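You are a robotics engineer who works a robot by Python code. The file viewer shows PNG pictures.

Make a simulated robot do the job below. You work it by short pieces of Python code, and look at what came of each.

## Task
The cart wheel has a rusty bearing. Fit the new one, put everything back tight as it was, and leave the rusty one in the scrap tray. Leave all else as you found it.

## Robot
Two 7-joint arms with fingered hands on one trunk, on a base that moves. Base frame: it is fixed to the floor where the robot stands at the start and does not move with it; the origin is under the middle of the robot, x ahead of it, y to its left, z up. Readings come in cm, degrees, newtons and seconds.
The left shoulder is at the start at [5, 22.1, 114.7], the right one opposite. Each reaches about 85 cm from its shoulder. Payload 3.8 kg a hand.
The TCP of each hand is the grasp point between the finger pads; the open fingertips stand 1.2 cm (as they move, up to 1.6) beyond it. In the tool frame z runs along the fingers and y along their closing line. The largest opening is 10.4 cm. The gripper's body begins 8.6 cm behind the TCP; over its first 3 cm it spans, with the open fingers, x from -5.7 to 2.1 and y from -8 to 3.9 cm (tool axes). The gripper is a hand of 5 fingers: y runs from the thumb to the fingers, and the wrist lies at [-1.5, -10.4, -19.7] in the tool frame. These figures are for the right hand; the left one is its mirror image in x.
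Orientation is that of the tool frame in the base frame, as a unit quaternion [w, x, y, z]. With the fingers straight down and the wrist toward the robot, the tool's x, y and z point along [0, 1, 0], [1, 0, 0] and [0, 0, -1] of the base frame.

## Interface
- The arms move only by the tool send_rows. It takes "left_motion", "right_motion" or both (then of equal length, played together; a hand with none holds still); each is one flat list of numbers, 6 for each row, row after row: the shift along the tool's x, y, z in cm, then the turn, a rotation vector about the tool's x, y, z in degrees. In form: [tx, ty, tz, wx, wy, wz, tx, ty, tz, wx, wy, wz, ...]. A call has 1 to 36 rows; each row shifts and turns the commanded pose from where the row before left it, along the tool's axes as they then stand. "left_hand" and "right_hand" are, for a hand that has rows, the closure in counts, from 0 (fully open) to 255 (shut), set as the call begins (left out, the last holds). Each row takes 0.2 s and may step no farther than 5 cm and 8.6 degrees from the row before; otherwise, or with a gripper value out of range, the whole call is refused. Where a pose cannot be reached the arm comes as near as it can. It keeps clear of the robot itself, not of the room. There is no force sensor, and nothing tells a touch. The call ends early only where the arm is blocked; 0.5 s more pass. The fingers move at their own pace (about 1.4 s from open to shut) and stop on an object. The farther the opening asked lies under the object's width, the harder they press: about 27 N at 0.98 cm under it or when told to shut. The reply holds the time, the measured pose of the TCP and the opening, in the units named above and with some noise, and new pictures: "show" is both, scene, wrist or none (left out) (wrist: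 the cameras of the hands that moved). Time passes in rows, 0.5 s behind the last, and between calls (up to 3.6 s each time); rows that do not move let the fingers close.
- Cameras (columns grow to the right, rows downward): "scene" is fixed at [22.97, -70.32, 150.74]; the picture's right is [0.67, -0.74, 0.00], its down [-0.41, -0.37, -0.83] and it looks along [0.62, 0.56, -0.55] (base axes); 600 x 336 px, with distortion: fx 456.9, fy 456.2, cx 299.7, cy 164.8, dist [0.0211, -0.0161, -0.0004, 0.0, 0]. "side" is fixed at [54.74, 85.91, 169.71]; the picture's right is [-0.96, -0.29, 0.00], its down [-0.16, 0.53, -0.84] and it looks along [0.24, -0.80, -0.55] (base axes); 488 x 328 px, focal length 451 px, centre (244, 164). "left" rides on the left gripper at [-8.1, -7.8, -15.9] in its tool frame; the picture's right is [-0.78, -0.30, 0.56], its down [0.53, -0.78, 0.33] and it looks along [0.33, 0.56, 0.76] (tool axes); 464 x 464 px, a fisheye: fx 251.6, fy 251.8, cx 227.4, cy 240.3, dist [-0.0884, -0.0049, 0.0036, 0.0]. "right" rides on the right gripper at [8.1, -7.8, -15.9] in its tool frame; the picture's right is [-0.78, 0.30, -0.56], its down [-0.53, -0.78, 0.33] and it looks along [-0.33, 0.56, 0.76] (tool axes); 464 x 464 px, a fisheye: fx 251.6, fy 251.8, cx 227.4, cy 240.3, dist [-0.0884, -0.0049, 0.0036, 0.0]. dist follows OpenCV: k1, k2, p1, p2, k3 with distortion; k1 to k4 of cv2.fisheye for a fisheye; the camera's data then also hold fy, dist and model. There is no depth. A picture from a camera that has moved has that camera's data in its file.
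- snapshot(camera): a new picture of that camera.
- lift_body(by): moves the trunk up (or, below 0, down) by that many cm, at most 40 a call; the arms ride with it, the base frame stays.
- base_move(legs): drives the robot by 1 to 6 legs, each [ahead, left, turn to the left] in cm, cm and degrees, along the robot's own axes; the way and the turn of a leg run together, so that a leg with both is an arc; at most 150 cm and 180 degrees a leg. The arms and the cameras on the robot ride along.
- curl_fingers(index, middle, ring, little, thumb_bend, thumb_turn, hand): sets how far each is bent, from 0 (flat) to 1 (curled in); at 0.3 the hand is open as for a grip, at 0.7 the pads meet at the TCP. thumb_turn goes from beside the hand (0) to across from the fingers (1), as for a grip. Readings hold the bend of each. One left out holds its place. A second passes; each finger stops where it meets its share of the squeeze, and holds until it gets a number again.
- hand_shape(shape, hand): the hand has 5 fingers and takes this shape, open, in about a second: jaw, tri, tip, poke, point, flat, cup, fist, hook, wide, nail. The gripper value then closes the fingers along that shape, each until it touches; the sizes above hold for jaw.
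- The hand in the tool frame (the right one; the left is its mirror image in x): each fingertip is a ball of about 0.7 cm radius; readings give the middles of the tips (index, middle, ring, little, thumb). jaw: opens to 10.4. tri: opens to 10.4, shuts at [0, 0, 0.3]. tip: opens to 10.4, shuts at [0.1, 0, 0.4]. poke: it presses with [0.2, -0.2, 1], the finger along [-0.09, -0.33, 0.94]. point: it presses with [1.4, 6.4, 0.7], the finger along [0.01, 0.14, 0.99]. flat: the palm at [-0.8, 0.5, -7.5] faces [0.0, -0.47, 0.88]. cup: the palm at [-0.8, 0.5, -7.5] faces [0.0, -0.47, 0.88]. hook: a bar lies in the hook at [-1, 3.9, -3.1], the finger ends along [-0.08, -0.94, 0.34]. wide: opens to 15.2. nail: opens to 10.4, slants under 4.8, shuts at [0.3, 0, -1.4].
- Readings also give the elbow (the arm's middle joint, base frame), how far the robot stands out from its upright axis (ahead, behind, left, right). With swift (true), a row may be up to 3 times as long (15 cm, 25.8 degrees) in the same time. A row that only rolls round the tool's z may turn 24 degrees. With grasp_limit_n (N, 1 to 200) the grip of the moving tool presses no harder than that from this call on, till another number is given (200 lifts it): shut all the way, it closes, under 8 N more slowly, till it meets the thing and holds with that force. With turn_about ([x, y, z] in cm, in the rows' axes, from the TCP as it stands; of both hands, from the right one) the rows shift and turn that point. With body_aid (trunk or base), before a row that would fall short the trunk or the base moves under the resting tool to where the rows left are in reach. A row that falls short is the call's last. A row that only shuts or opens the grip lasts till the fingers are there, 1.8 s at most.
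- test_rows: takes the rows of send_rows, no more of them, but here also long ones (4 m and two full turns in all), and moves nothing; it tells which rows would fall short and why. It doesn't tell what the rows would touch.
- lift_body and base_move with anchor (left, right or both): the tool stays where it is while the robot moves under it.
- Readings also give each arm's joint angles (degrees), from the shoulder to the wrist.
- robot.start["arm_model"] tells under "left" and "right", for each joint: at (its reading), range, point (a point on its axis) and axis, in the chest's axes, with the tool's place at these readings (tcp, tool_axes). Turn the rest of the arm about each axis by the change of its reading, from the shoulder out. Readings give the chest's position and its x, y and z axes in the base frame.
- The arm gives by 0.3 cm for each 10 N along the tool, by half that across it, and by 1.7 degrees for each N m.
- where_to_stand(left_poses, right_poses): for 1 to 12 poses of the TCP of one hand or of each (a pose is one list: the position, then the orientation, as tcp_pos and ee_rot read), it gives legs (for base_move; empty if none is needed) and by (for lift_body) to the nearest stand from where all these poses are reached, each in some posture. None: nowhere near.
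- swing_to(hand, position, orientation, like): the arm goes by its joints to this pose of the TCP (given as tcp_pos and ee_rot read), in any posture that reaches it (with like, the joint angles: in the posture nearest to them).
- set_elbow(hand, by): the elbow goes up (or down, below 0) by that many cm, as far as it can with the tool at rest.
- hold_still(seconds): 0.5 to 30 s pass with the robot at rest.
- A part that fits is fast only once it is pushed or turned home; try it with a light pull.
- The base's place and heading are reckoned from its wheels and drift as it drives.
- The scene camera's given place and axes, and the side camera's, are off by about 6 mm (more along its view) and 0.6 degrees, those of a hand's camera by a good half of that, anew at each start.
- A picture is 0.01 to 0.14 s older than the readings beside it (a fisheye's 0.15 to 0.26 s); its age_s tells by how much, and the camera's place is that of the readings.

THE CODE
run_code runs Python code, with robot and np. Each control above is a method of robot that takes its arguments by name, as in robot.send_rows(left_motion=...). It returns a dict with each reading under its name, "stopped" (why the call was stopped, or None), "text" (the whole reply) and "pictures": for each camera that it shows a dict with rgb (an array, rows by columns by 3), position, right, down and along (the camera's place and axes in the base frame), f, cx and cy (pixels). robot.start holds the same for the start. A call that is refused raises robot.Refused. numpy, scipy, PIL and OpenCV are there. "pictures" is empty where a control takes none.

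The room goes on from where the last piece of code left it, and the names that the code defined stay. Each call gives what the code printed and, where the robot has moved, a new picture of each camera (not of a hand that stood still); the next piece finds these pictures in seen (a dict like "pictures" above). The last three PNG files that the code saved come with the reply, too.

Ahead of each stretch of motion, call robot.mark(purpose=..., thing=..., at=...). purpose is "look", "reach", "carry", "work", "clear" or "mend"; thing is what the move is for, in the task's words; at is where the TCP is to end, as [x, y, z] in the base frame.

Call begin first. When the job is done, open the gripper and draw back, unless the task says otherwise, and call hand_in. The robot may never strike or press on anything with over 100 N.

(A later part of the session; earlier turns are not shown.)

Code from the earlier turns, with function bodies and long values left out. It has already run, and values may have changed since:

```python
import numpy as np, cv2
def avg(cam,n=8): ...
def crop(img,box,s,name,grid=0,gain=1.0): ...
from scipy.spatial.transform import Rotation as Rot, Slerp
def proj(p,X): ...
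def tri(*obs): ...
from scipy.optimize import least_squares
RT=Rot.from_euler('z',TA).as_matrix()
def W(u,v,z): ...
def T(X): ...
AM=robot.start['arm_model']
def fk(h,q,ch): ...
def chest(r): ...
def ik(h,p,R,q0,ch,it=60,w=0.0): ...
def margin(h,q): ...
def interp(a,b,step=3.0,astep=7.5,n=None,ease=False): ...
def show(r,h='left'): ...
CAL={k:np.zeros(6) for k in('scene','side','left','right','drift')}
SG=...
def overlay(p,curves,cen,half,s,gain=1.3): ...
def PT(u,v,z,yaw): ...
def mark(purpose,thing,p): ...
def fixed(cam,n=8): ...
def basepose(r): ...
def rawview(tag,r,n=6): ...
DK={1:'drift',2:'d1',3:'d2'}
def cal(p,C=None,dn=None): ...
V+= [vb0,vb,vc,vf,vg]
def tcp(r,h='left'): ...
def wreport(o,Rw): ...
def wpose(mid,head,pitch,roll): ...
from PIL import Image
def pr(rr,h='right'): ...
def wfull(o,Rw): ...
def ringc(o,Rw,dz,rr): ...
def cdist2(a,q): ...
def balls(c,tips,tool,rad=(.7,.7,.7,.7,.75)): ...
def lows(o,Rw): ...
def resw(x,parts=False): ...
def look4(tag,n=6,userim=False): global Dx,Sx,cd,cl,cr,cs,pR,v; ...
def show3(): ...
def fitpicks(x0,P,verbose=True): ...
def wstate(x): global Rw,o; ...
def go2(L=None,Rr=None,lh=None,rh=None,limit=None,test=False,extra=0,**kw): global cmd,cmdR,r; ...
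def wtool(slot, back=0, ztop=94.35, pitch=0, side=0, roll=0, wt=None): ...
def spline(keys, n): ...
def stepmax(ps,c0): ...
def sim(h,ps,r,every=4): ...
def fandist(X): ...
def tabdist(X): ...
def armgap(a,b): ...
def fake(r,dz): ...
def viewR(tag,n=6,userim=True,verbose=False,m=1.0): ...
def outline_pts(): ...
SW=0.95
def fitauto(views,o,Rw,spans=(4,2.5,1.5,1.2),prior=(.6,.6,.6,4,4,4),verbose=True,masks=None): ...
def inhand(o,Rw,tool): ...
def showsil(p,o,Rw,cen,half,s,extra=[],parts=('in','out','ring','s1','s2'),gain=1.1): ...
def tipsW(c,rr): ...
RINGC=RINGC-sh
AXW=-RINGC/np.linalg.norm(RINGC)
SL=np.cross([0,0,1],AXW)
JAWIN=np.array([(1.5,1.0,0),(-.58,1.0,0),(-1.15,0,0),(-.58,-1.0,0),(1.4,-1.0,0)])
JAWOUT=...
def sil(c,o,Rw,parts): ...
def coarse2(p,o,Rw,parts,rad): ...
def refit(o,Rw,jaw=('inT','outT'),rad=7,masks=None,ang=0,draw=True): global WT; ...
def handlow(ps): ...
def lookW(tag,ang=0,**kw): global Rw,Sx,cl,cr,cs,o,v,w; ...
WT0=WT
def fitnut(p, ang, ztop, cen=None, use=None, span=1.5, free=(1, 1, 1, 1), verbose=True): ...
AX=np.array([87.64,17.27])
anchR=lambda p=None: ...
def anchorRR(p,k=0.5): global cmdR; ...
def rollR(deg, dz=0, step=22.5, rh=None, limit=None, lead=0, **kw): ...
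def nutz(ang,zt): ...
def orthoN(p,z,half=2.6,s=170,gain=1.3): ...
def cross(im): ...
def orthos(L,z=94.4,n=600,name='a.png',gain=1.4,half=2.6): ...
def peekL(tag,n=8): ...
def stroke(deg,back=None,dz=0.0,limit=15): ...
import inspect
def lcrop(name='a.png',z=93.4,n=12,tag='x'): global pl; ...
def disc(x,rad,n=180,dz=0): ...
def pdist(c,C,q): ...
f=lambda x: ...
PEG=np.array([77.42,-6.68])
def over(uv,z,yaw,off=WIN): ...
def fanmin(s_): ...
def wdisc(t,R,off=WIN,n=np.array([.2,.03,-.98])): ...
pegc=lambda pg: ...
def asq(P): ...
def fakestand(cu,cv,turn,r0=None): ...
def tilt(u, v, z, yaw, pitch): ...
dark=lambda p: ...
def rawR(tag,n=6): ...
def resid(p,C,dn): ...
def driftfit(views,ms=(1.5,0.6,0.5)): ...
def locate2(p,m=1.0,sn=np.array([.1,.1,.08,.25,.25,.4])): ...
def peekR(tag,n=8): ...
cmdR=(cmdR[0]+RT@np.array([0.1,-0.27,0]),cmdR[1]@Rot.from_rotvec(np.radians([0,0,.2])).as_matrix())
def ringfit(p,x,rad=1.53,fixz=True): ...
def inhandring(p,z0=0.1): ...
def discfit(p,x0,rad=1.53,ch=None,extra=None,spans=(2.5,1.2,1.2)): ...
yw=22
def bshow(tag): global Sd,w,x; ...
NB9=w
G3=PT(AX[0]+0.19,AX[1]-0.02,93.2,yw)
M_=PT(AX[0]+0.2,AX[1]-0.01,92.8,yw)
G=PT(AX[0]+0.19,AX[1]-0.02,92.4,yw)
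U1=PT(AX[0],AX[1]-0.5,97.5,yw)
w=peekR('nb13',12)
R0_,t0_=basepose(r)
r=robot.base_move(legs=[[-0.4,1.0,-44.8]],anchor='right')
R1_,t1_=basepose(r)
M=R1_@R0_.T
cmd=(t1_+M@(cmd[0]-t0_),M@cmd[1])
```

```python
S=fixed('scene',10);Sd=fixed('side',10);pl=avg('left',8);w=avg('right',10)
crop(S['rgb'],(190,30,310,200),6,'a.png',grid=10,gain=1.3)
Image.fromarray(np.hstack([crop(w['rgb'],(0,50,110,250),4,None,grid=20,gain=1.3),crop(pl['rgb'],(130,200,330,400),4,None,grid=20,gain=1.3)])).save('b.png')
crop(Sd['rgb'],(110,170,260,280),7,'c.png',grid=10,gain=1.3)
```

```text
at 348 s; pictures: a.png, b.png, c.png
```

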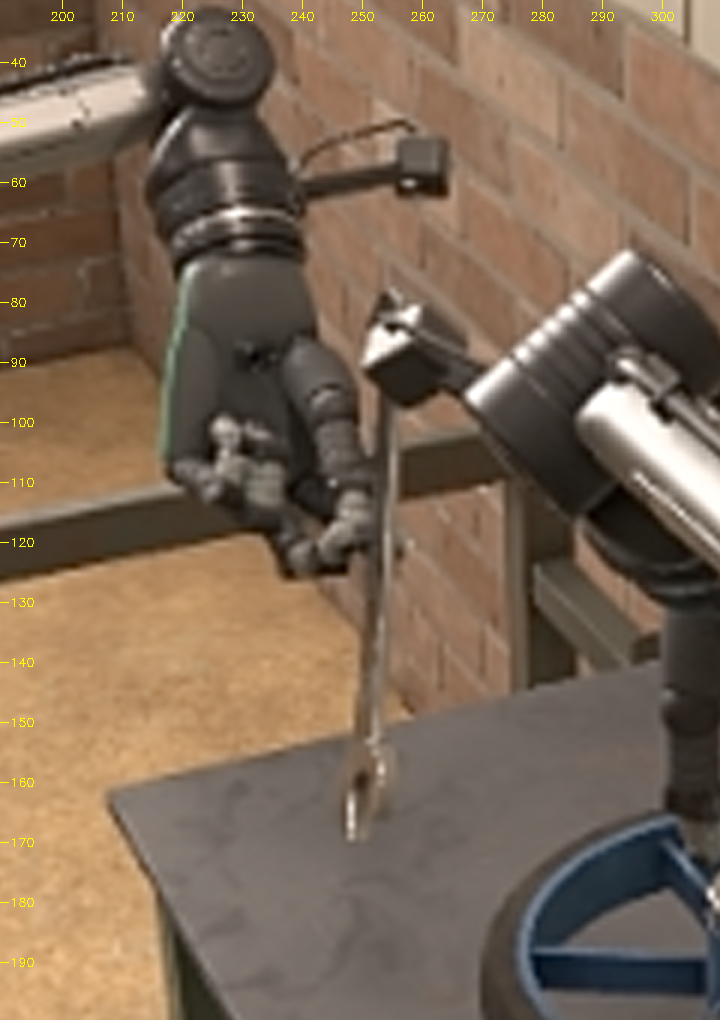

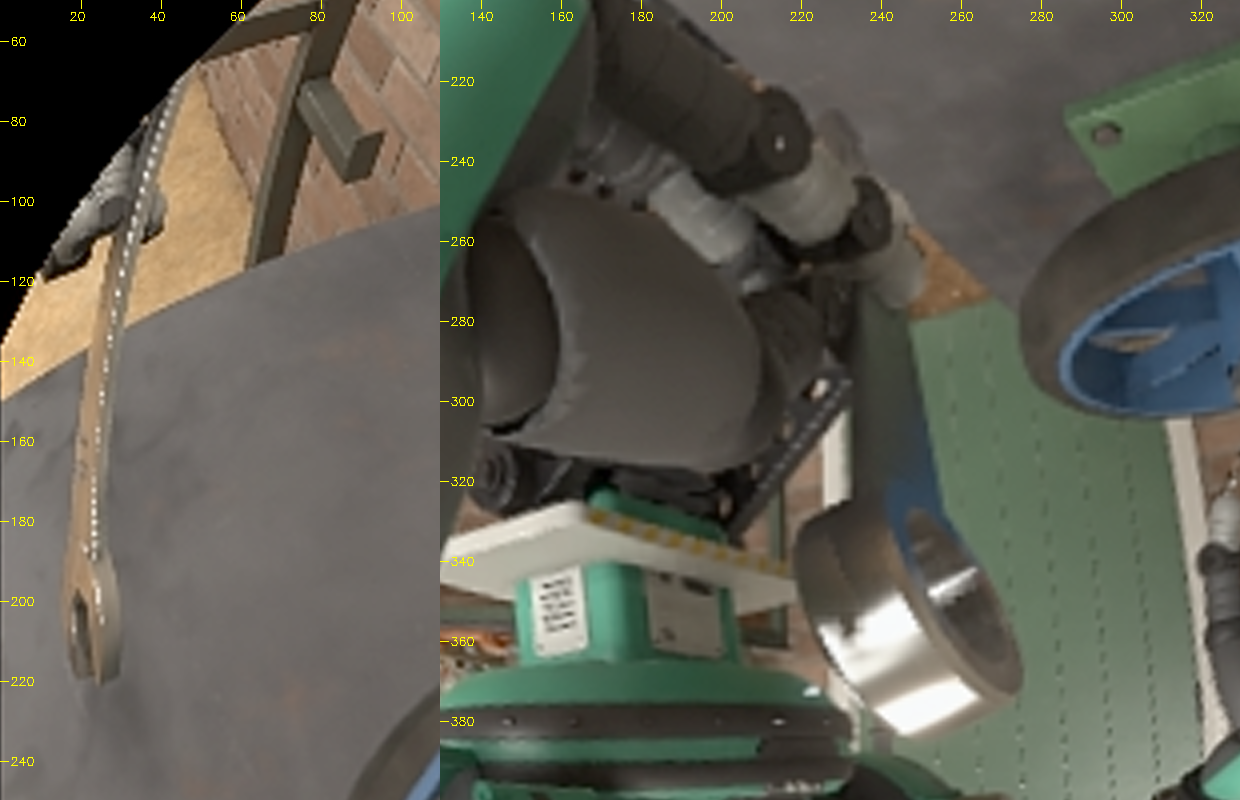

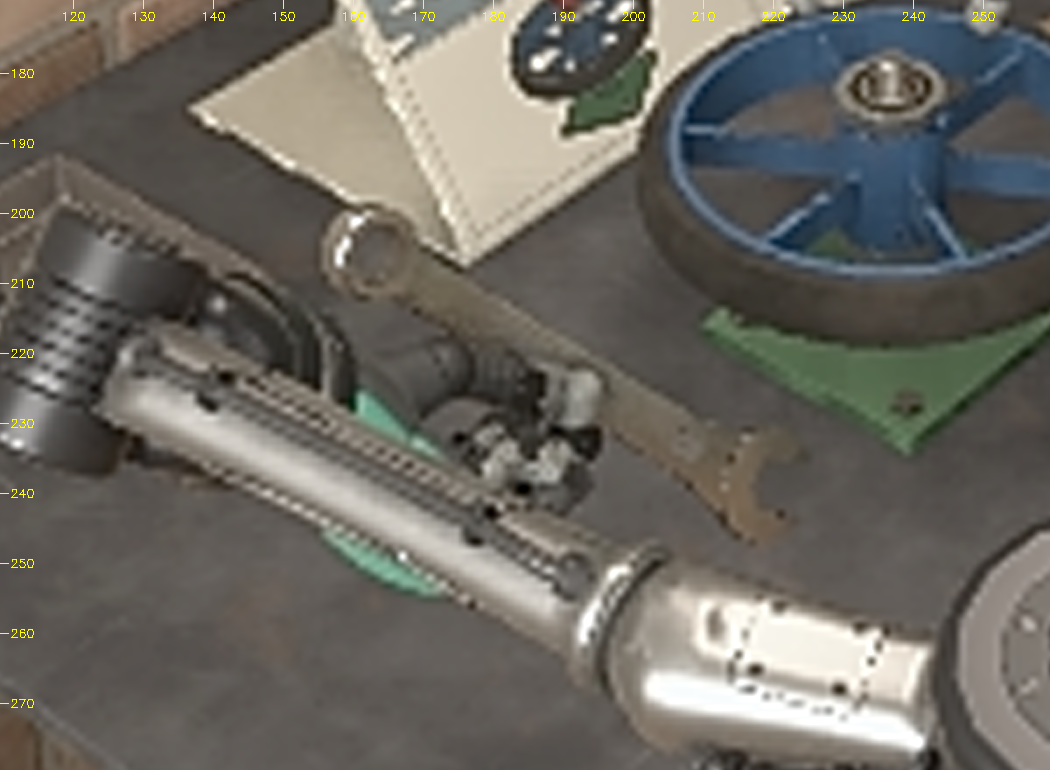

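```python
PREK=5;DK[5]='d4';CAL['d4']=CAL['d3'].copy();SG['d4']=SG['d2']
def rawL(tag,n=8):
    p=rawview(tag,r,n);p['pre']=PREK;p['norim']=False;p['dn']=np.zeros(6);return p
w=rawR('back',12);pl=rawL('lback',12);driftfit([w,pl])
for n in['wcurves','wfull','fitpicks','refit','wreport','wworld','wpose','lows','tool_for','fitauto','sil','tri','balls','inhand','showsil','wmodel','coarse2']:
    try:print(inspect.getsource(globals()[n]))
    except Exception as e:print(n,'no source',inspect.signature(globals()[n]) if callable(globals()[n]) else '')
```

```text
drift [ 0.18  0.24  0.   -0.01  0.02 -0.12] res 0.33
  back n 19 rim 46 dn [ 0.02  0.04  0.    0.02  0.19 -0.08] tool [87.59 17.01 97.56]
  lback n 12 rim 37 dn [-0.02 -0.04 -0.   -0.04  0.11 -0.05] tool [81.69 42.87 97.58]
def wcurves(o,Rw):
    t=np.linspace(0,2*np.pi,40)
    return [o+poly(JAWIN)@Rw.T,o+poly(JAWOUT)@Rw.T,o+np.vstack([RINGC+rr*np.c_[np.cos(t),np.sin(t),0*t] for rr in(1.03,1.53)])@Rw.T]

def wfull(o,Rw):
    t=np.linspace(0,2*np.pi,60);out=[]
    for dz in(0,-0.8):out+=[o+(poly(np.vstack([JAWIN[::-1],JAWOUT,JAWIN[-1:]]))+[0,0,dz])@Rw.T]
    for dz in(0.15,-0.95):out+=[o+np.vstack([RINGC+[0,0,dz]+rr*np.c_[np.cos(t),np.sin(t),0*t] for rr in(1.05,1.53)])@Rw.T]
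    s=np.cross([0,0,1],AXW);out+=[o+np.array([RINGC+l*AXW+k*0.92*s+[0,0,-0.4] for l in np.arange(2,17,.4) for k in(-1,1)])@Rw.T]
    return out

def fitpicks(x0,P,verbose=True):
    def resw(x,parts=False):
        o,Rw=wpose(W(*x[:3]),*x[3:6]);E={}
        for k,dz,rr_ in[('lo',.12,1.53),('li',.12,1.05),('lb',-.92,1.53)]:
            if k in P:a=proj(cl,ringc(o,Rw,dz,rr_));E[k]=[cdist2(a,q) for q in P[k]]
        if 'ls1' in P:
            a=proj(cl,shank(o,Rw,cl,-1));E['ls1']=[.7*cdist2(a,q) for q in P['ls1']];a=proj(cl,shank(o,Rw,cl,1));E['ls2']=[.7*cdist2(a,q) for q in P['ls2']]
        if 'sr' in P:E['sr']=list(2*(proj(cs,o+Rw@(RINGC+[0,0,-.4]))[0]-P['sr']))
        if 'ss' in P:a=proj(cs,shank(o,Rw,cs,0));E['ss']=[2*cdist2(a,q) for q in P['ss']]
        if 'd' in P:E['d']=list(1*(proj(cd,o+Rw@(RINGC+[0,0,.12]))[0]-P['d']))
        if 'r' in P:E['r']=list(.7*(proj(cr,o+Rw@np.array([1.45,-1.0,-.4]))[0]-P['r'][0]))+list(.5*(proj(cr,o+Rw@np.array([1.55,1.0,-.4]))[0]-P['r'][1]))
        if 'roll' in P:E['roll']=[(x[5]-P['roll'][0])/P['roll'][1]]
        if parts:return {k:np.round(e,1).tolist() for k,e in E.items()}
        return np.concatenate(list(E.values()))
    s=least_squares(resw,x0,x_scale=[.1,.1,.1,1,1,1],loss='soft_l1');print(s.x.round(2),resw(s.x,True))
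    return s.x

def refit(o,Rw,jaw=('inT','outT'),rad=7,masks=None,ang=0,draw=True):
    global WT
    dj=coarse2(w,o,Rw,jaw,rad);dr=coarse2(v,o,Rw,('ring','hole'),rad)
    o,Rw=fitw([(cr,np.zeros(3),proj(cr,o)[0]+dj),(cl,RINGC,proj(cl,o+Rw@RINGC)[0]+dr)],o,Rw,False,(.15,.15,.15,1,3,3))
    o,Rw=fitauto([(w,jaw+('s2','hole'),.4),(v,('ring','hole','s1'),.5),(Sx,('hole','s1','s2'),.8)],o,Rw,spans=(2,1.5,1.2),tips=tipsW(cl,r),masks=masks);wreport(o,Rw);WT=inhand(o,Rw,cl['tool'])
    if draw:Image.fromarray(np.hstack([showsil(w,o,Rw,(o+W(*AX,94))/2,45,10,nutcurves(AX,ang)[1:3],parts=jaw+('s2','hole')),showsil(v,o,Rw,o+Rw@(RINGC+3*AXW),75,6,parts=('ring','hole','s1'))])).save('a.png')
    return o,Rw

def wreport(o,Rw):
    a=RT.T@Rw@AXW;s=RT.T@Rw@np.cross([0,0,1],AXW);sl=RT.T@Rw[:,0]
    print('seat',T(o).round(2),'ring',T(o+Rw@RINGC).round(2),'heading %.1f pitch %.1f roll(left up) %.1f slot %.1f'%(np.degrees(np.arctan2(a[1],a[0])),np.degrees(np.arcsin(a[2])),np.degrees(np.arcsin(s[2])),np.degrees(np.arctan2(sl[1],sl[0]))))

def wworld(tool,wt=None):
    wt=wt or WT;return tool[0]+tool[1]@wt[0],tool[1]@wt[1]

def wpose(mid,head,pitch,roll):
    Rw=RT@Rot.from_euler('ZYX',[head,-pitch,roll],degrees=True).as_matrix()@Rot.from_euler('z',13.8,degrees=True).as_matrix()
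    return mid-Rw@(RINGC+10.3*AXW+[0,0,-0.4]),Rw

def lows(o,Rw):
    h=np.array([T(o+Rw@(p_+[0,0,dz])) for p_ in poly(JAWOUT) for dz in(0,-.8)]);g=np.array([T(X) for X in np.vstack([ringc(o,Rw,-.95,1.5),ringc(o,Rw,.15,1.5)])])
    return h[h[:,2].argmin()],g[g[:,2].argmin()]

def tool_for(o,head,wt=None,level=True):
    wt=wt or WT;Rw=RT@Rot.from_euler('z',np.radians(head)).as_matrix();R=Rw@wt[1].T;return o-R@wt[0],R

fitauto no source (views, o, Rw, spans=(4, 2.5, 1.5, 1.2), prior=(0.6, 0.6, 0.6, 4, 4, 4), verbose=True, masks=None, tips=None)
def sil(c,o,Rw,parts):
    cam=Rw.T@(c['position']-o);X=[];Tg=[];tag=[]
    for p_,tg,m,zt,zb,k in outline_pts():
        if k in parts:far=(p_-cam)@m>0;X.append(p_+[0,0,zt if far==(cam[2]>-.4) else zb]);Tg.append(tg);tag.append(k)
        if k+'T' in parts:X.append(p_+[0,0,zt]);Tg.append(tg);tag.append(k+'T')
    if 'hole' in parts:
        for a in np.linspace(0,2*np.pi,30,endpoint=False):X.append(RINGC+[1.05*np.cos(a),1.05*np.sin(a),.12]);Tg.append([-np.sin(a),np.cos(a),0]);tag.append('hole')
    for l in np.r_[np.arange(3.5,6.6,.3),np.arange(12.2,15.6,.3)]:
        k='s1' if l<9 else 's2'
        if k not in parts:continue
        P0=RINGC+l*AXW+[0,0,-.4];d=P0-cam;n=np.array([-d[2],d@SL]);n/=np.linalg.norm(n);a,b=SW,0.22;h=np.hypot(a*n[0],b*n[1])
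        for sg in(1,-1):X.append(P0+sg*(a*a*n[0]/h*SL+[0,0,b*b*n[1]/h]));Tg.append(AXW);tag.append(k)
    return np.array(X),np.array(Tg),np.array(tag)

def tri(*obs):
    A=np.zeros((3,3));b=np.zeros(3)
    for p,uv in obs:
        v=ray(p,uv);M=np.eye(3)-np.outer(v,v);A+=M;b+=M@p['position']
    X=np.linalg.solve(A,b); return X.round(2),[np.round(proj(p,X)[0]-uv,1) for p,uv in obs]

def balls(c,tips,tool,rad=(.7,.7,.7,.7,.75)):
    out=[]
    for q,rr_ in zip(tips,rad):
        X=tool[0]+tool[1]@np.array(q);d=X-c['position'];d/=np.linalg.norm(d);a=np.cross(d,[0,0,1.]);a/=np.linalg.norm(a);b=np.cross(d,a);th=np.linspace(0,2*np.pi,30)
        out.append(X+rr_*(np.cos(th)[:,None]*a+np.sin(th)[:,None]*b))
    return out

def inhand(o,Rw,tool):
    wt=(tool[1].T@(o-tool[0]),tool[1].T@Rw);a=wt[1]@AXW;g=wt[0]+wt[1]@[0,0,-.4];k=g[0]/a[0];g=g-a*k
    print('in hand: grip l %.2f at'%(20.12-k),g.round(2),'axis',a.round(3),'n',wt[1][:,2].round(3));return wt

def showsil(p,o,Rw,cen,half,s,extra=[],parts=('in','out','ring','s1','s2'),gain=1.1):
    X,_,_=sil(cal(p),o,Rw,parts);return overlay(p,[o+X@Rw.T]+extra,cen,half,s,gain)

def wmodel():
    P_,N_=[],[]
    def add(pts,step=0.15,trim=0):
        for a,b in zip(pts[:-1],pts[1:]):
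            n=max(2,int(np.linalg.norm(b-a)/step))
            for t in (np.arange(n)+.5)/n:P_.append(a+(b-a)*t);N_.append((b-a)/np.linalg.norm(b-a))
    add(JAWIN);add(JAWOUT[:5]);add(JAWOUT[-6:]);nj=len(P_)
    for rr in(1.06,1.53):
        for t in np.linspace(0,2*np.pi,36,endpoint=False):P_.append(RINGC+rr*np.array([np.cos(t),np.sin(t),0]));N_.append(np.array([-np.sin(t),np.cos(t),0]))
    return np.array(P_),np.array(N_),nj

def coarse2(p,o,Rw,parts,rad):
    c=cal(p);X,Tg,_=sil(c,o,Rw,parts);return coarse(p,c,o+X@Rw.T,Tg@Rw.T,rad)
at 348 s; pictures: none, as the robot has not moved
```

```python
S['pre']=1;cs=cal(S);cd=cal(Sd);cr=cal(w);cl=cal(pl)
Xr,e=tri((cd,(161.8,205.5)),(cl,(249,351)));print('ring',T(Xr).round(2),e)
Xj,e=tri((cs,(250.5,160)),(cr,(23,204)),(cd,(216.5,237.5)));print('jaw',T(Xj).round(2),e,np.linalg.norm(Xr-Xj))
print(RINGC,AXW,JAWIN,JAWOUT,SW)
a=(Xj-Xr)/np.linalg.norm(Xj-Xr);aT=RT.T@a;hd=np.degrees(np.arctan2(aT[1],aT[0]));pt=np.degrees(np.arcsin(aT[2]));print(hd,pt)
best=None
for ro_ in(-40,-20,0,20,40):
    o,Rw=wpose(Xr+10.3*a,hd,pt,ro_)
    rs=[np.linalg.norm(proj(cd,o+Rw@np.array(P_))[0]-q) for P_,q in(([1.5,1.1,-.4],(217,247)),([1.5,-1.1,-.4],(224,234)))];print(ro_,np.round(rs,1))
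o,Rw=wpose(Xr+10.3*a,hd,pt,0)
Image.fromarray(np.hstack([overlay(Sd,wfull(o,Rw),o+Rw@RINGC/2,45,7),overlay(w,wfull(o,Rw),o,35,9)])).save('a.png')
Image.fromarray(np.hstack([overlay(pl,wfull(o,Rw)+balls(cl,r['left_fingertips'],cl['tool']),o+Rw@(RINGC+5*AXW),90,4),overlay(S,wfull(o,Rw)+balls(cs,r['left_fingertips'],cl['tool']),o+Rw@RINGC/2,60,6)])).save('b.png')
```

```text
ring [ 85.33  47.57 104.02] [array([-0. , -0.1]), array([-0.2, -0.2])]
jaw [78.78 35.95 89.39] [array([0.9, 0.2]), array([-0.3, -2.6]), array([1.1, 0.4])] 19.795335309107543
[-19.62263444   4.72810392   0.        ] [ 0.97217699 -0.23424754 -0.        ] [[ 1.5   1.    0.  ]
 [-0.58  1.    0.  ]
 [-1.15  0.    0.  ]
 [-0.58 -1.    0.  ]
 [ 1.4  -1.    0.  ]] [[ 1.54061487  1.08        0.        ]
 [ 1.11532211  1.60519282  0.        ]
 [ 0.54855115  1.97325819  0.        ]
 [-0.17932602  2.15473835  0.        ]
 [-0.92537669  2.07632526  0.        ]
 [-1.85735065  1.52735065  0.        ]
 [-2.35973606  0.73876351  0.        ]
 [-2.45718475 -0.37508006  0.        ]
 [-2.03210323 -1.32982879  0.        ]
 [-1.41       -1.87061487  0.        ]
 [-0.6306139  -2.13897903  0.        ]
 [ 0.19255129 -2.09583877  0.        ]
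 [ 0.93961614 -1.74747671  0.        ]
 [ 1.50178389 -1.14462561  0.        ]] 0.95
-119.44413051099325 -47.651659034673614
-40 [7.1 7.1]
-20 [8.9 7.9]
0 [10.7  8.6]
20 [12.1  9.1]
40 [13.2  9.5]
at 348 s; pictures: a.png, b.png
```

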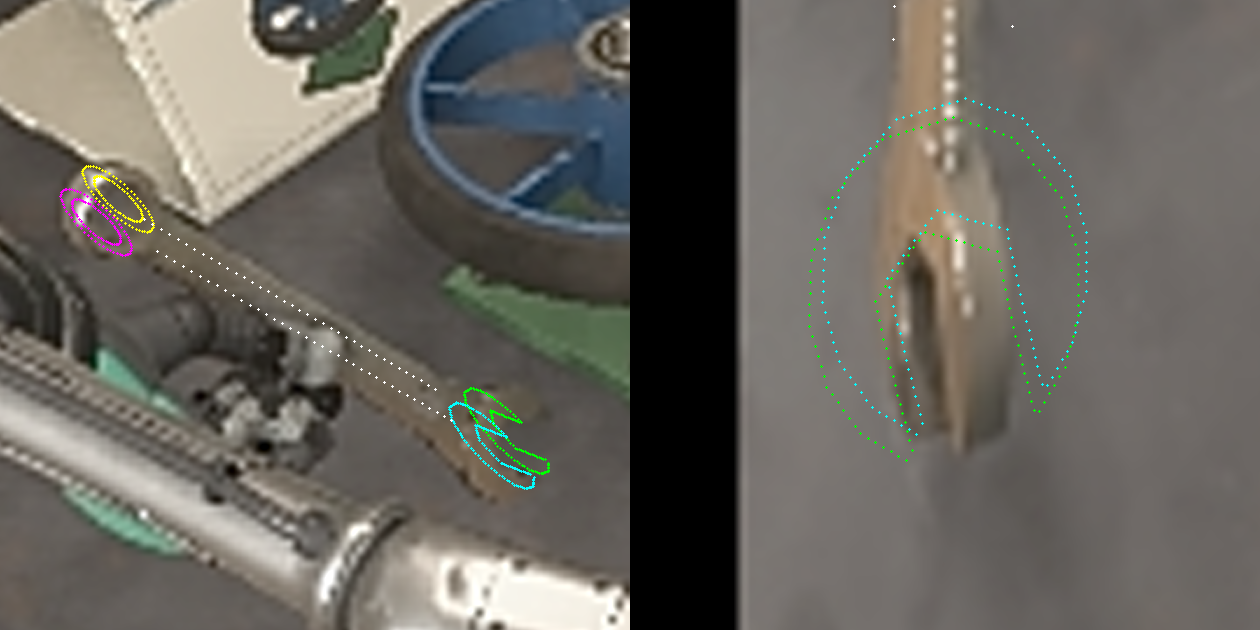

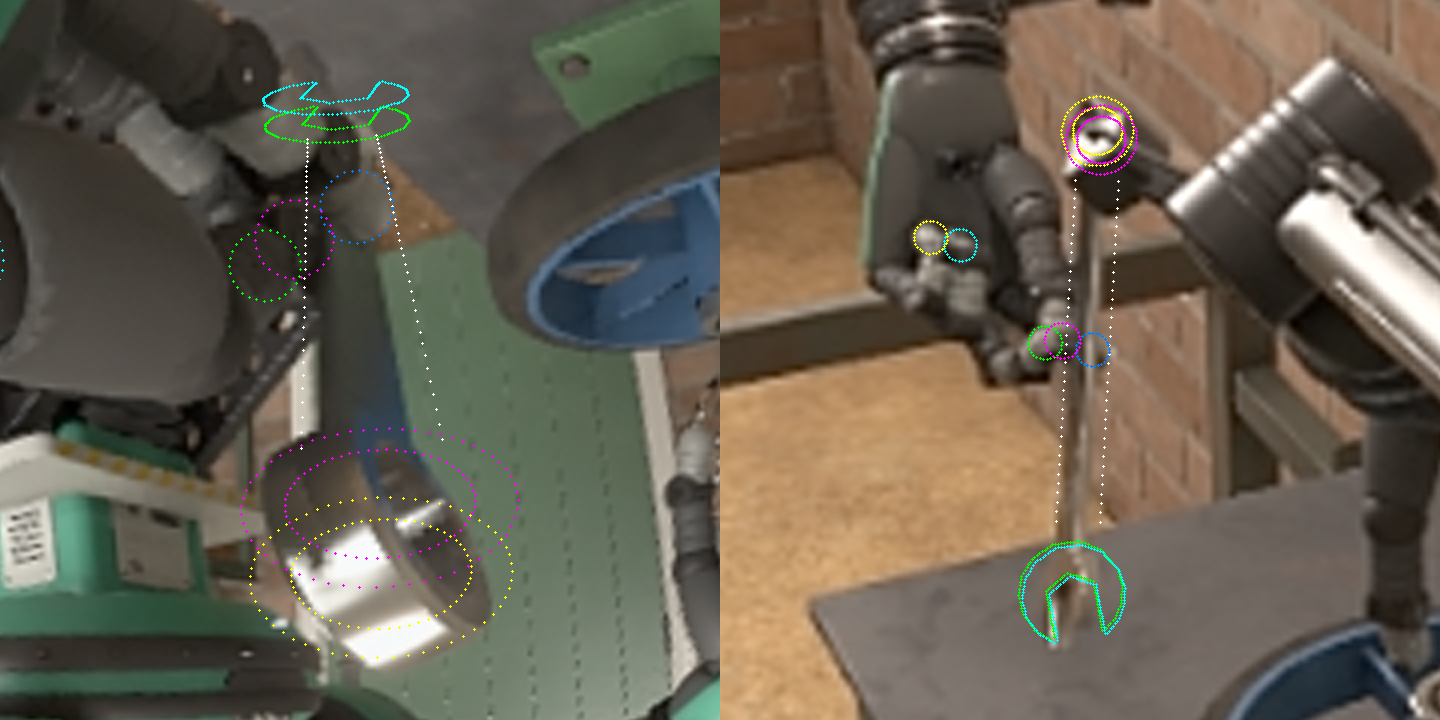

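```python
for ro_ in range(-180,180,20):
    o,Rw=wpose(Xr+10.3*a,hd,pt,ro_)
    tp_=[proj(cd,o+Rw@np.array(P_))[0] for P_ in([1.5,1.1,-.4],[1.5,-1.1,-.4])];q=np.array([(217,247),(224,234)])
    print(ro_,np.round(min(np.linalg.norm(tp_-q,axis=1).sum(),np.linalg.norm(tp_-q[::-1],axis=1).sum()),1),(RT.T@Rw[:,2]).round(2))
o,Rw=wpose(Xr+10.3*a,hd,pt,-78)
def four(o,Rw,parts=('in','out','ring','s1','s2')):
    Image.fromarray(np.hstack([showsil(Sd,o,Rw,o+Rw@RINGC/2,45,7,parts=parts),showsil(w,o,Rw,o+Rw@(-3*AXW),35,9,parts=parts)])).save('a.png')
    Image.fromarray(np.hstack([showsil(pl,o,Rw,o+Rw@(RINGC+2*AXW),80,4,parts=parts+('hole',)),showsil(S,o,Rw,o+Rw@RINGC/2,53,6,parts=parts)[:636]  if False else cv2.resize(showsil(S,o,Rw,o+Rw@RINGC/2,53,6,parts=parts),(640,640))])).save('b.png')
four(o,Rw)
```

```text
-180 12.9 [ 0.36  0.64 -0.67]
-160 10.5 [ 0.64  0.44 -0.63]
-140 8.6 [ 0.84  0.18 -0.52]
-120 7.4 [ 0.94 -0.1  -0.34]
-100 7.6 [ 0.92 -0.37 -0.12]
-80 9.2 [ 0.79 -0.6   0.12]
-60 11.6 [ 0.57 -0.75  0.34]
-40 14.2 [ 0.28 -0.81  0.52]
-20 15.8 [-0.04 -0.77  0.63]
0 13.1 [-0.36 -0.64  0.67]
20 10.5 [-0.64 -0.44  0.63]
40 8.3 [-0.84 -0.18  0.52]
60 7.2 [-0.94  0.1   0.34]
80 8.0 [-0.92  0.37  0.12]
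100 9.6 [-0.79  0.6  -0.12]
120 11.7 [-0.57  0.75 -0.34]
140 14.1 [-0.28  0.81 -0.52]
160 15.6 [ 0.04  0.77 -0.63]
at 348 s; pictures: a.png, b.png
```

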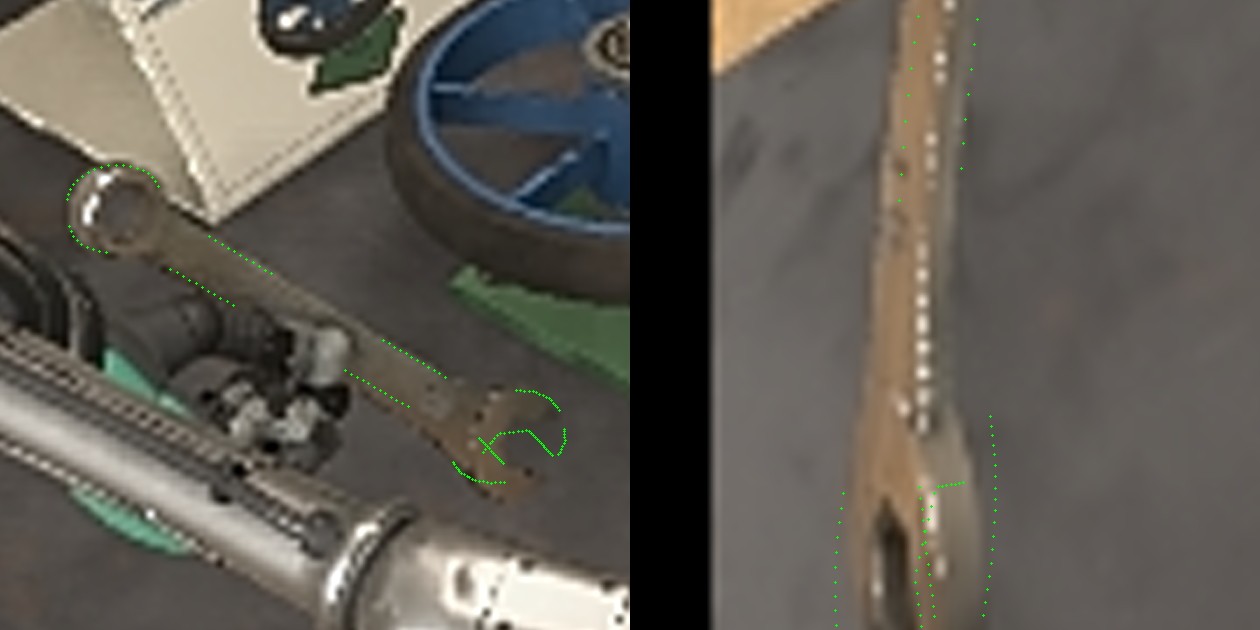

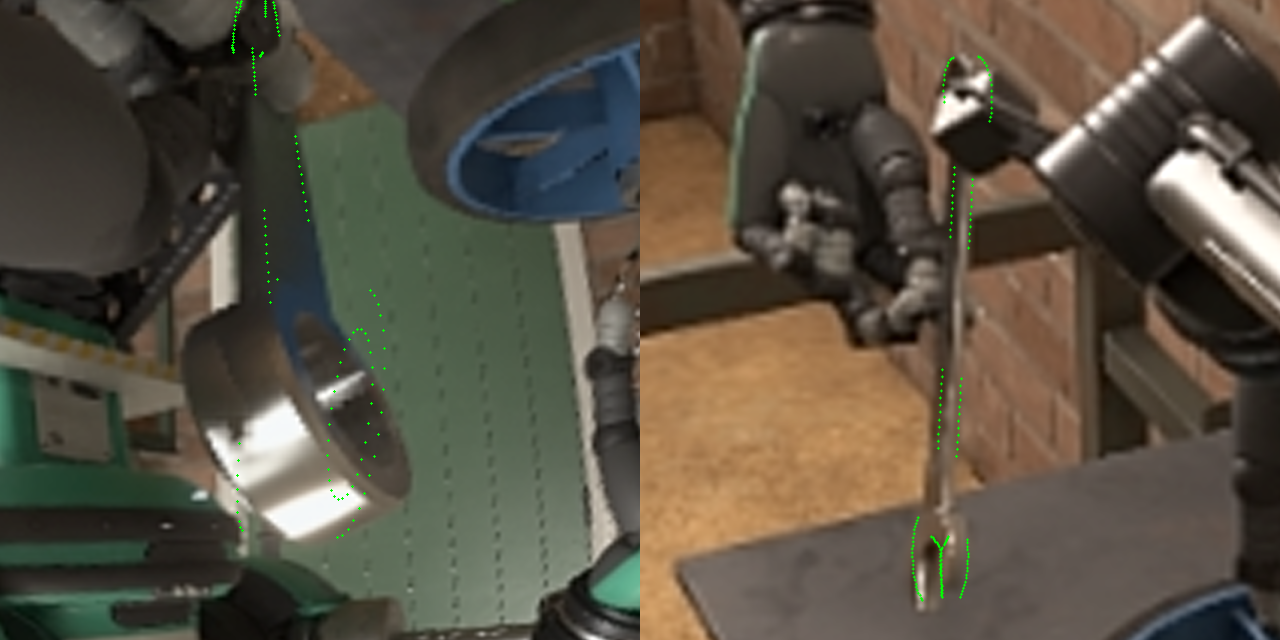

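```python
def fitpts(x0,PP,extra=None):
    def f(x):
        o,Rw=wpose(W(*x[:3]),*x[3:6]);E=[k*(proj(c_,o+Rw@np.array(P_))[0]-q) for c_,P_,q,k in PP]
        if extra:E.append(extra(o,Rw))
        return np.concatenate(E)
    s=least_squares(f,x0,x_scale=[.1,.1,.1,1,1,1],loss='soft_l1');print(s.x.round(2),s.fun.round(1));return s.x
PP=[(cd,RINGC+[0,0,.12],(161.5,205.3),2),(cd,[1.5,-1.05,-.2],(217.5,246.5),1),(cd,[1.5,1.05,-.2],(224,234.5),1),(cr,[1.5,1.05,0],(24.7,220.5),1),(cr,[1.45,-1.05,0],(19,219),.5),(cr,[-1.15,0,0],(20,197),.7),(cs,[1.5,1.05,0],(248.3,169.5),1.5)]
lo=[(243,321),(252,326),(262,338),(271,355),(275,369),(270,373),(261,366),(250,350),(243,333)];lt=[(219,334),(220,346),(227,362),(238,377),(246,383)]
ex=lambda o,Rw:np.r_[[.4*cdist2(proj(cl,ringc(o,Rw,-.92,1.53)),q) for q in lo[2:]],[.4*cdist2(proj(cl,ringc(o,Rw,.12,1.53)),q) for q in lt]]
x=fitpts([*T(Xr+10.3*a),hd,pt,65],PP,ex);o,Rw=wpose(W(*x[:3]),*x[3:]);wreport(o,Rw)
o,Rw=fitauto([(w,('out','s2'),.4),(pl,('ring',),.7),(S,('s1','s2','out'),.6),(Sd,('ring','s1','s2'),.6)],o,Rw,spans=(1.5,1.2),prior=(.2,.2,.2,1.5,1.5,3));wreport(o,Rw)
four(o,Rw);WT=inhand(o,Rw,cl['tool'])
for k in(0,1,4):
    X=cl['tool'][0]+cl['tool'][1]@np.array(r['left_fingertips'][k]);d=Rw.T@(X-o)-RINGC;print(k,'l %.2f s %.2f n %.2f'%(d@AXW,d@SL,d[2]+.4))
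print('a',(RT.T@Rw@AXW).round(2),'s',(RT.T@Rw@SL).round(2),'n',(RT.T@Rw[:,2]).round(2),SL)
```

```text
[  81.88   41.55   96.2  -120.    -49.37   58.39] [ 4.8  0.8  4.1 -1.5 -0.3  2.7 -0.7 -0.1  0.2 -0.6 -0.5 -1.1  4.7 -4.1
 -0.2 -0.   0.3 -0.2 -0.3 -0.3 -0.5  0.4  0.6  0.5  0.5  0.5]
seat [78.29 35.97 88.86] ring [ 84.85  47.43 104.13] heading -119.8 pitch -49.2 roll(left up) 33.9 slot -111.0
res [{np.str_('s2'): 0.63, np.str_('out'): 0.3}, {np.str_('ring'): 0.21}, {np.str_('s2'): 0.63, np.str_('s1'): 0.44, np.str_('out'): 0.23}, {np.str_('s2'): 0.21, np.str_('s1'): 0.24, np.str_('ring'): 0.11}]
seat [78.22 35.9  89.06] ring [ 84.84  47.52 104.18] heading -119.7 pitch -48.5 roll(left up) 34.8 slot -111.1
in hand: grip l 11.87 at [-0.    2.18  2.58] axis [0.195 0.721 0.665] n [ 0.979 -0.103 -0.176]
0 l 9.16 s -0.52 n -0.52
1 l 9.21 s -0.45 n 1.65
4 l 8.93 s -0.70 n 0.79
a [-0.33 -0.58 -0.75] s [ 0.12 -0.81  0.57] n [-0.94  0.09  0.34] [ 0.23424754  0.97217699 -0.        ]
at 348 s; pictures: a.png, b.png
```

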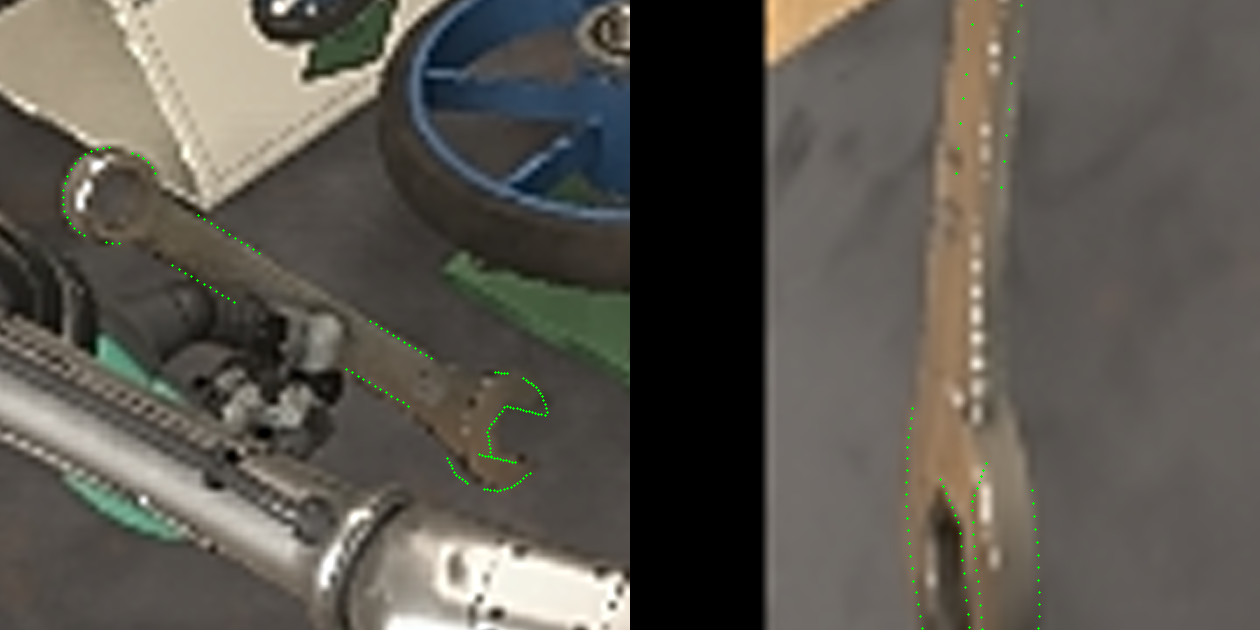

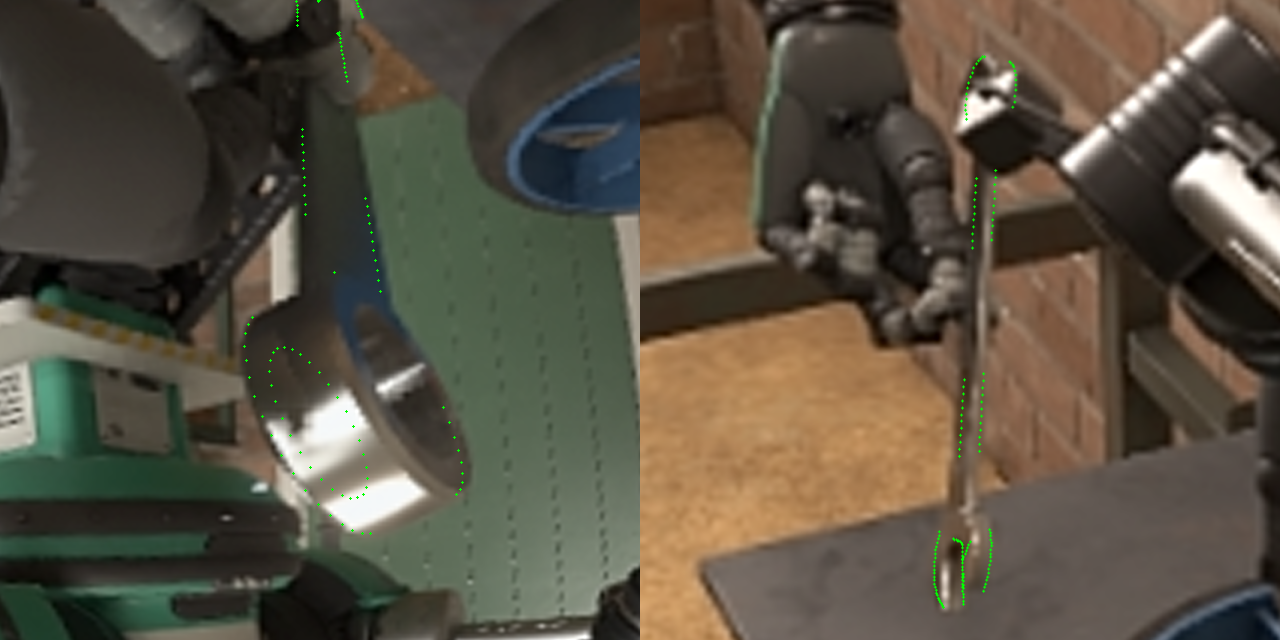

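```python
WH=(o.copy(),Rw.copy())
def gripR(o,Rw,l,ds=0.0):
    a=Rw@AXW;s=Rw@SL;n=Rw[:,2];R=np.c_[-a,-n,-s];return (o+Rw@(RINGC+l*AXW+[0,0,-.4])+0.33*s+ds*s,R)
def gripL(o,Rw,l,ds=0.0):
    a=Rw@AXW;s=Rw@SL;n=Rw[:,2];R=np.c_[a,-n,s];return (o+Rw@(RINGC+l*AXW+[0,0,-.4])-0.33*s+ds*s,R)
print(np.linalg.det(gripR(o,Rw,13)[1]),np.linalg.det(gripL(o,Rw,13)[1]),WT0[0],(WT0[1]@AXW).round(2))
def fam(h,P,n=40,ch=None,top=4):
    ch=ch or chest(r);rg=np.random.default_rng(0);m=AM[h];out=[]
    for i in range(n):
        q0=np.array(r[h+'_joint angles'],float)+rg.normal(0,45,7)*(i>0);q,e=ik(h,P[0],P[1],np.clip(q0,m['lo'],m['hi']),ch,it=120)
        if e<0.05:
            P_=fk(h,q,ch)[3];out.append((margin(h,q),q,T(P_[3]),T(P_[5]),fandist(np.vstack([np.linspace(P_[1],P_[3],10),np.linspace(P_[3],P_[5],10)]))))
    out.sort(key=lambda a:-a[0]);print(h,len(out),'solutions')
    for a in out[::max(1,len(out)//top)][:top+1]:print('  m %.0f'%a[0],a[1].round(0),'el',a[2].round(0),'wr',a[3].round(0),'fan %.1f'%a[4])
print('take');fam('right',gripR(o,Rw,13.8))
o2,Rw2=wpose(W(81,42,97.5),181,0,0);print('give');fam('right',gripR(o2,Rw2,13.8));fam('left',gripL(o2,Rw2,10.3))
print('put back right')
for ro_ in(45,60):
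    o3,Rw3=wpose(W(86.3,-13.8,82),0,0,-ro_);P=gripR(o3,Rw3,13);print(ro_,(RT.T@P[1][:,2]).round(2));fam('right',P)
print('put back left')
for ro_ in(45,60):
    o3,Rw3=wpose(W(86.3,-13.8,82),0,0,ro_);P=gripL(o3,Rw3,10.3);print(ro_,(RT.T@P[1][:,2]).round(2));fam('left',P)
```

```text
0.9999999999999998 0.9999999999999998 [10.77878854  1.96773014  0.30721183] [ 0.98  0.22 -0.01]
take
right 34 solutions
  m 11 [ 81. -12. -90.  82.  36. -57. 138.] el [ 72. -10. 108.] wr [ 73.  23. 108.] fan 21.9
  m 10 [ 91. -13. -98.  82.  43. -51. 146.] el [ 73.  -9. 112.] wr [ 73.  23. 108.] fan 22.3
  m 8 [ 60. -15. -74.  82.  22. -66. 120.] el [ 68.  -8. 100.] wr [ 73.  23. 108.] fan 25.5
  m 3 [ 47. -20. -63.  82.  10. -69. 107.] el [63. -6. 96.] wr [ 73.  23. 108.] fan 30.6
  m 0 [ 42. -23. -59.  82.   6. -70. 102.] el [61. -5. 95.] wr [ 73.  23. 108.] fan 32.8
give
right 37 solutions
  m 10 [ 104.  -13. -109.   80.  -77.   19.   -4.] el [ 74.  -9. 118.] wr [ 76.  22. 108.] fan 23.6
  m 5 [ 116.  -18. -120.   80.  148.   -9.  146.] el [ 72.  -7. 123.] wr [ 76.  22. 108.] fan 28.3
  m 0 [ 108.  -14. -113.   80.  113.  -15.  172.] el [ 73.  -9. 120.] wr [ 76.  22. 108.] fan 25.0
  m 0 [ 124.  -23. -127.   80. -149.   -9.   93.] el [ 70.  -5. 126.] wr [ 76.  22. 108.] fan 31.9
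  m 0 [ 43. -23. -53.  80.  41. -69. 154.] el [62. -5. 96.] wr [ 76.  22. 108.] fan 32.2
left 38 solutions
  m 24 [-15.  84.  15.  84. 138. -91.  80.] el [ 47.  55. 113.] wr [ 79.  62. 108.] fan 66.6
  m 20 [ 107.   91. -112.   84.  144.  -88.   76.] el [ 48.  55. 115.] wr [ 79.  62. 108.] fan 66.6
  m 18 [ 27.  92. -34.  84. 146. -86.  74.] el [ 48.  55. 116.] wr [ 79.  62. 108.] fan 66.6
  m 8 [   6.   63.   17.   84.  115. -107.   92.] el [ 48.  52. 103.] wr [ 79.  62. 108.] fan 66.6
  m 0 [  13.   53.   22.   84.  105. -115.   95.] el [50. 50. 99.] wr [ 79.  62. 108.] fan 66.6
put back right
45 [ 0.   -0.71  0.71]
right 0 solutions
60 [ 0.   -0.5   0.87]
right 0 solutions
put back left
45 [-0.    0.71  0.71]
left 0 solutions
60 [-0.    0.5   0.87]
left 0 solutions
at 348 s; pictures: none, as the robot has not moved
```

```python
print('put back right')
for ro_ in(45,60):
    o3,Rw3=wpose(W(86.3,-13.8,82),0,0,ro_);P=gripR(o3,Rw3,13);print(ro_,(RT.T@P[1][:,2]).round(2));fam('right',P)
print('put back left')
for ro_ in(45,60):
    o3,Rw3=wpose(W(86.3,-13.8,82),0,0,-ro_);P=gripL(o3,Rw3,10.3);print(ro_,(RT.T@P[1][:,2]).round(2));fam('left',P)
print('tighten right')
for hd_ in(60,90,120,150,180):
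    o3,Rw3=wpose(W(AX[0]-9.8*np.cos(np.radians(hd_)),AX[1]-9.8*np.sin(np.radians(hd_)),94),hd_,0,0);print(hd_);fam('right',gripR(o3,Rw3,12.6),top=2)
```

```text
put back right
45 [ 0.   -0.71 -0.71]
right 35 solutions
  m 37 [  97.   32. -110.   91.   85.  -77.  -30.] el [ 72. -32. 115.] wr [ 90.  -7. 104.] fan 7.8
  m 30 [ 103.   30. -117.   91.   90.  -72.  -30.] el [ 72. -31. 117.] wr [ 90.  -7. 104.] fan 9.4
  m 22 [ 75.  34. -81.  91.  67. -93. -34.] el [ 70. -33. 106.] wr [ 90.  -7. 104.] fan 6.7
  m 14 [  64.   31.  -66.   91.   57. -101.  -38.] el [ 68. -31. 102.] wr [ 90.  -7. 104.] fan 7.6
  m 1 [ 122.   14. -146.   91.  116.  -52.  -35.] el [ 73. -24. 125.] wr [ 90.  -7. 104.] fan 13.4
60 [ 0.   -0.5  -0.87]
right 36 solutions
  m 45 [  92.   43. -101.   95.   89.  -70.  -38.] el [ 69. -36. 113.] wr [ 90. -13. 105.] fan 5.0
  m 34 [ 76.  43. -80.  95.  78. -81. -40.] el [ 68. -36. 108.] wr [ 90. -13. 105.] fan 4.7
  m 26 [ 63.  40. -64.  95.  69. -89. -42.] el [ 66. -35. 103.] wr [ 90. -13. 105.] fan 5.3
  m 10 [  44.   26.  -35.   95.   48. -105.  -52.] el [ 64. -30.  96.] wr [ 90. -13. 105.] fan 8.1
put back left
45 [-0.    0.71 -0.71]
left 0 solutions
60 [-0.    0.5  -0.87]
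left 12 solutions
  m 4 [ 85. -19. -94.  46.  84. -76. -25.] el [ 72.  13. 110.] wr [ 88. -15. 105.] fan 9.5
  m 4 [ 78. -19. -82.  46.  70. -81. -26.] el [ 71.  13. 107.] wr [ 88. -15. 105.] fan 9.5
  m 3 [  92.  -20. -107.   46.  100.  -69.  -26.] el [ 72.  13. 112.] wr [ 88. -15. 105.] fan 9.5
  m 2 [ 70. -21. -67.  46.  53. -87. -30.] el [ 70.  13. 105.] wr [ 88. -15. 105.] fan 9.5
tighten right
60
right 27 solutions
  m 7 [ 102.  -16. -111.   92.   59. -108.  -42.] el [ 73.  -8. 117.] wr [ 67.  22. 104.] fan 24.7
  m 1 [ 115.  -22. -119.   92.   73.  -97.  -37.] el [ 71.  -5. 122.] wr [ 67.  22. 104.] fan 29.6
  m 0 [ 117.  -23. -120.   92.   75.  -94.  -36.] el [ 71.  -5. 123.] wr [ 67.  22. 104.] fan 30.6
90
right 24 solutions
  m 26 [ 107.    3. -116.  114.   40.  -88.  -57.] el [ 75. -17. 119.] wr [ 68.  11. 104.] fan 17.7
  m 9 [ 132.  -14. -130.  114.   57.  -68.  -39.] el [ 70.  -9. 130.] wr [ 68.  11. 104.] fan 31.0
120
right 32 solutions
  m 24 [  96.   27. -109.  120.   23.  -60.  -91.] el [ 73. -29. 114.] wr [ 73.   2. 104.] fan 8.9
  m 0 [  1. -23. -29. 120. -13. -71. 165.] el [45. -6. 89.] wr [ 73.   2. 104.] fan 30.0
150
right 39 solutions
  m 32 [ 103.   31. -115.  107.   50.  -19. -135.] el [ 72. -32. 117.] wr [ 83.  -3. 104.] fan 10.2
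  m 1 [ 38.  18. -42. 107.  45. -63. 171.] el [ 62. -26.  93.] wr [ 83.  -3. 104.] fan 16.2
  m 0 [ 124.   17. -139.  107.  164.   11.  132.] el [ 72. -25. 126.] wr [ 83.  -3. 104.] fan 16.6
180
right 38 solutions
  m 47 [ 86.  24. -93.  79. -56.  42. -57.] el [ 73. -28. 110.] wr [ 94.  -3. 104.] fan 8.2
  m 27 [ 48.   4. -32.  79.  67. -79. 127.] el [ 67. -19.  95.] wr [ 94.  -3. 104.] fan 15.2
at 348 s; pictures: none, as the robot has not moved
```

```python
o,Rw=WH;lo_=lows(o,Rw)[0];print('lowest',lo_.round(2))
def inl(o,Rw):
    for k in(0,1,4):
        X=cl['tool'][0]+cl['tool'][1]@np.array(r['left_fingertips'][k]);d=Rw.T@(X-o)-RINGC;print('  tip',k,'l %.2f s %.2f n %.2f'%(d@AXW,d@SL,d[2]+.4),end='')
    print()
tl,Rl=cl['tool'];print('L tool-cmd',T(tl-cmd[0]).round(2),np.degrees(Rot.from_matrix(cmd[1].T@Rl).as_rotvec()).round(2));cmd=(tl-np.array([0,0,.05]),cmd[1])
tr,Rr_=cr['tool'];print('R tool-cmd',T(tr-cmdR[0]).round(2),np.degrees(Rot.from_matrix(cmdR[1].T@Rr_).as_rotvec()).round(2));cmdR=(tr+RT@np.array([.07,.04,-.05]),cmdR[1]@Rot.from_rotvec(np.radians([0,0,-.3])).as_matrix())
LG=(cmd[0]+RT@np.array([3.0,0.5,80.55-lo_[2]]),cmd[1])
n=17;f=(1-np.cos(np.pi*np.arange(1,n+1)/n))/2;psL=[(cmd[0]+(LG[0]-cmd[0])*k,cmd[1]) for k in f]
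PEGW=PEG+[-0.02,-0.12]
keys=[cmdR,PT(83,4.5,95.5,3),PT(78.3,-5,89,-16),over(PEGW,83.6,-20)]
ps=spline(keys,n);print(stepmax(ps,cmdR));sR=sim('right',ps,r,6);sL=sim('left',psL,r,8);print('fan',fanmin(sR));go2(psL,ps,test=True)
```

```text
lowest [78.35 36.26 86.95]
L tool-cmd [-0.03 -0.5   0.08] [-0.04  0.01 -0.32]
R tool-cmd [-0.05  0.24  0.06] [-0.04  0.03 -0.45]
(np.float64(2.1), np.float64(3.4))
5 [84.  7. 96.] m 24 e 0.0 [100.  26. -92. 120.  54. -87.  89.] el [ 73. -29. 117.] wr [ 74.   4. 116.]
11 [79. -3. 91.] m 7 e 0.0 [ 95.  40. -98. 137.  47. -97. 109.] el [ 70. -35. 115.] wr [ 69.  -2. 111.]
16 [77. -7. 84.] m 7 e 0.0 [  88.   44. -108.  137.   34.  -97.  119.] el [ 68. -37. 111.] wr [ 67.  -5. 103.]
7 [83. 43. 95.] m 10 e 0.0 [  25.   71.  -11.   76.  116. -105.   97.] el [ 51.  53. 107.] wr [ 83.  61. 108.]
15 [85. 43. 91.] m 10 e 0.0 [  31.   65.  -16.   69.  110. -105.   93.] el [ 53.  52. 105.] wr [ 85.  61. 104.]
16 [85. 43. 91.] m 10 e 0.0 [  31.   65.  -16.   69.  109. -105.   93.] el [ 53.  52. 105.] wr [ 85.  61. 104.]
fan 8.099921764383128
17 rows: every row is in reach
left fingertips at the last pose, as now bent (base frame): [[95.4, 6.9, 90.3], [93.6, 7.8, 91.0], [94.6, 14.4, 93.0], [93.8, 15.1, 93.5], [94.5, 7.8, 90.8]]
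right fingertips at the last pose, as now bent (base frame): [[71.9, -38.1, 83.2], [70.8, -39.3, 83.3], [66.4, -37.6, 89.1], [65.6, -38.3, 89.8], [65.8, -33.7, 83.3]]
at 348 s; pictures: scene, side
```

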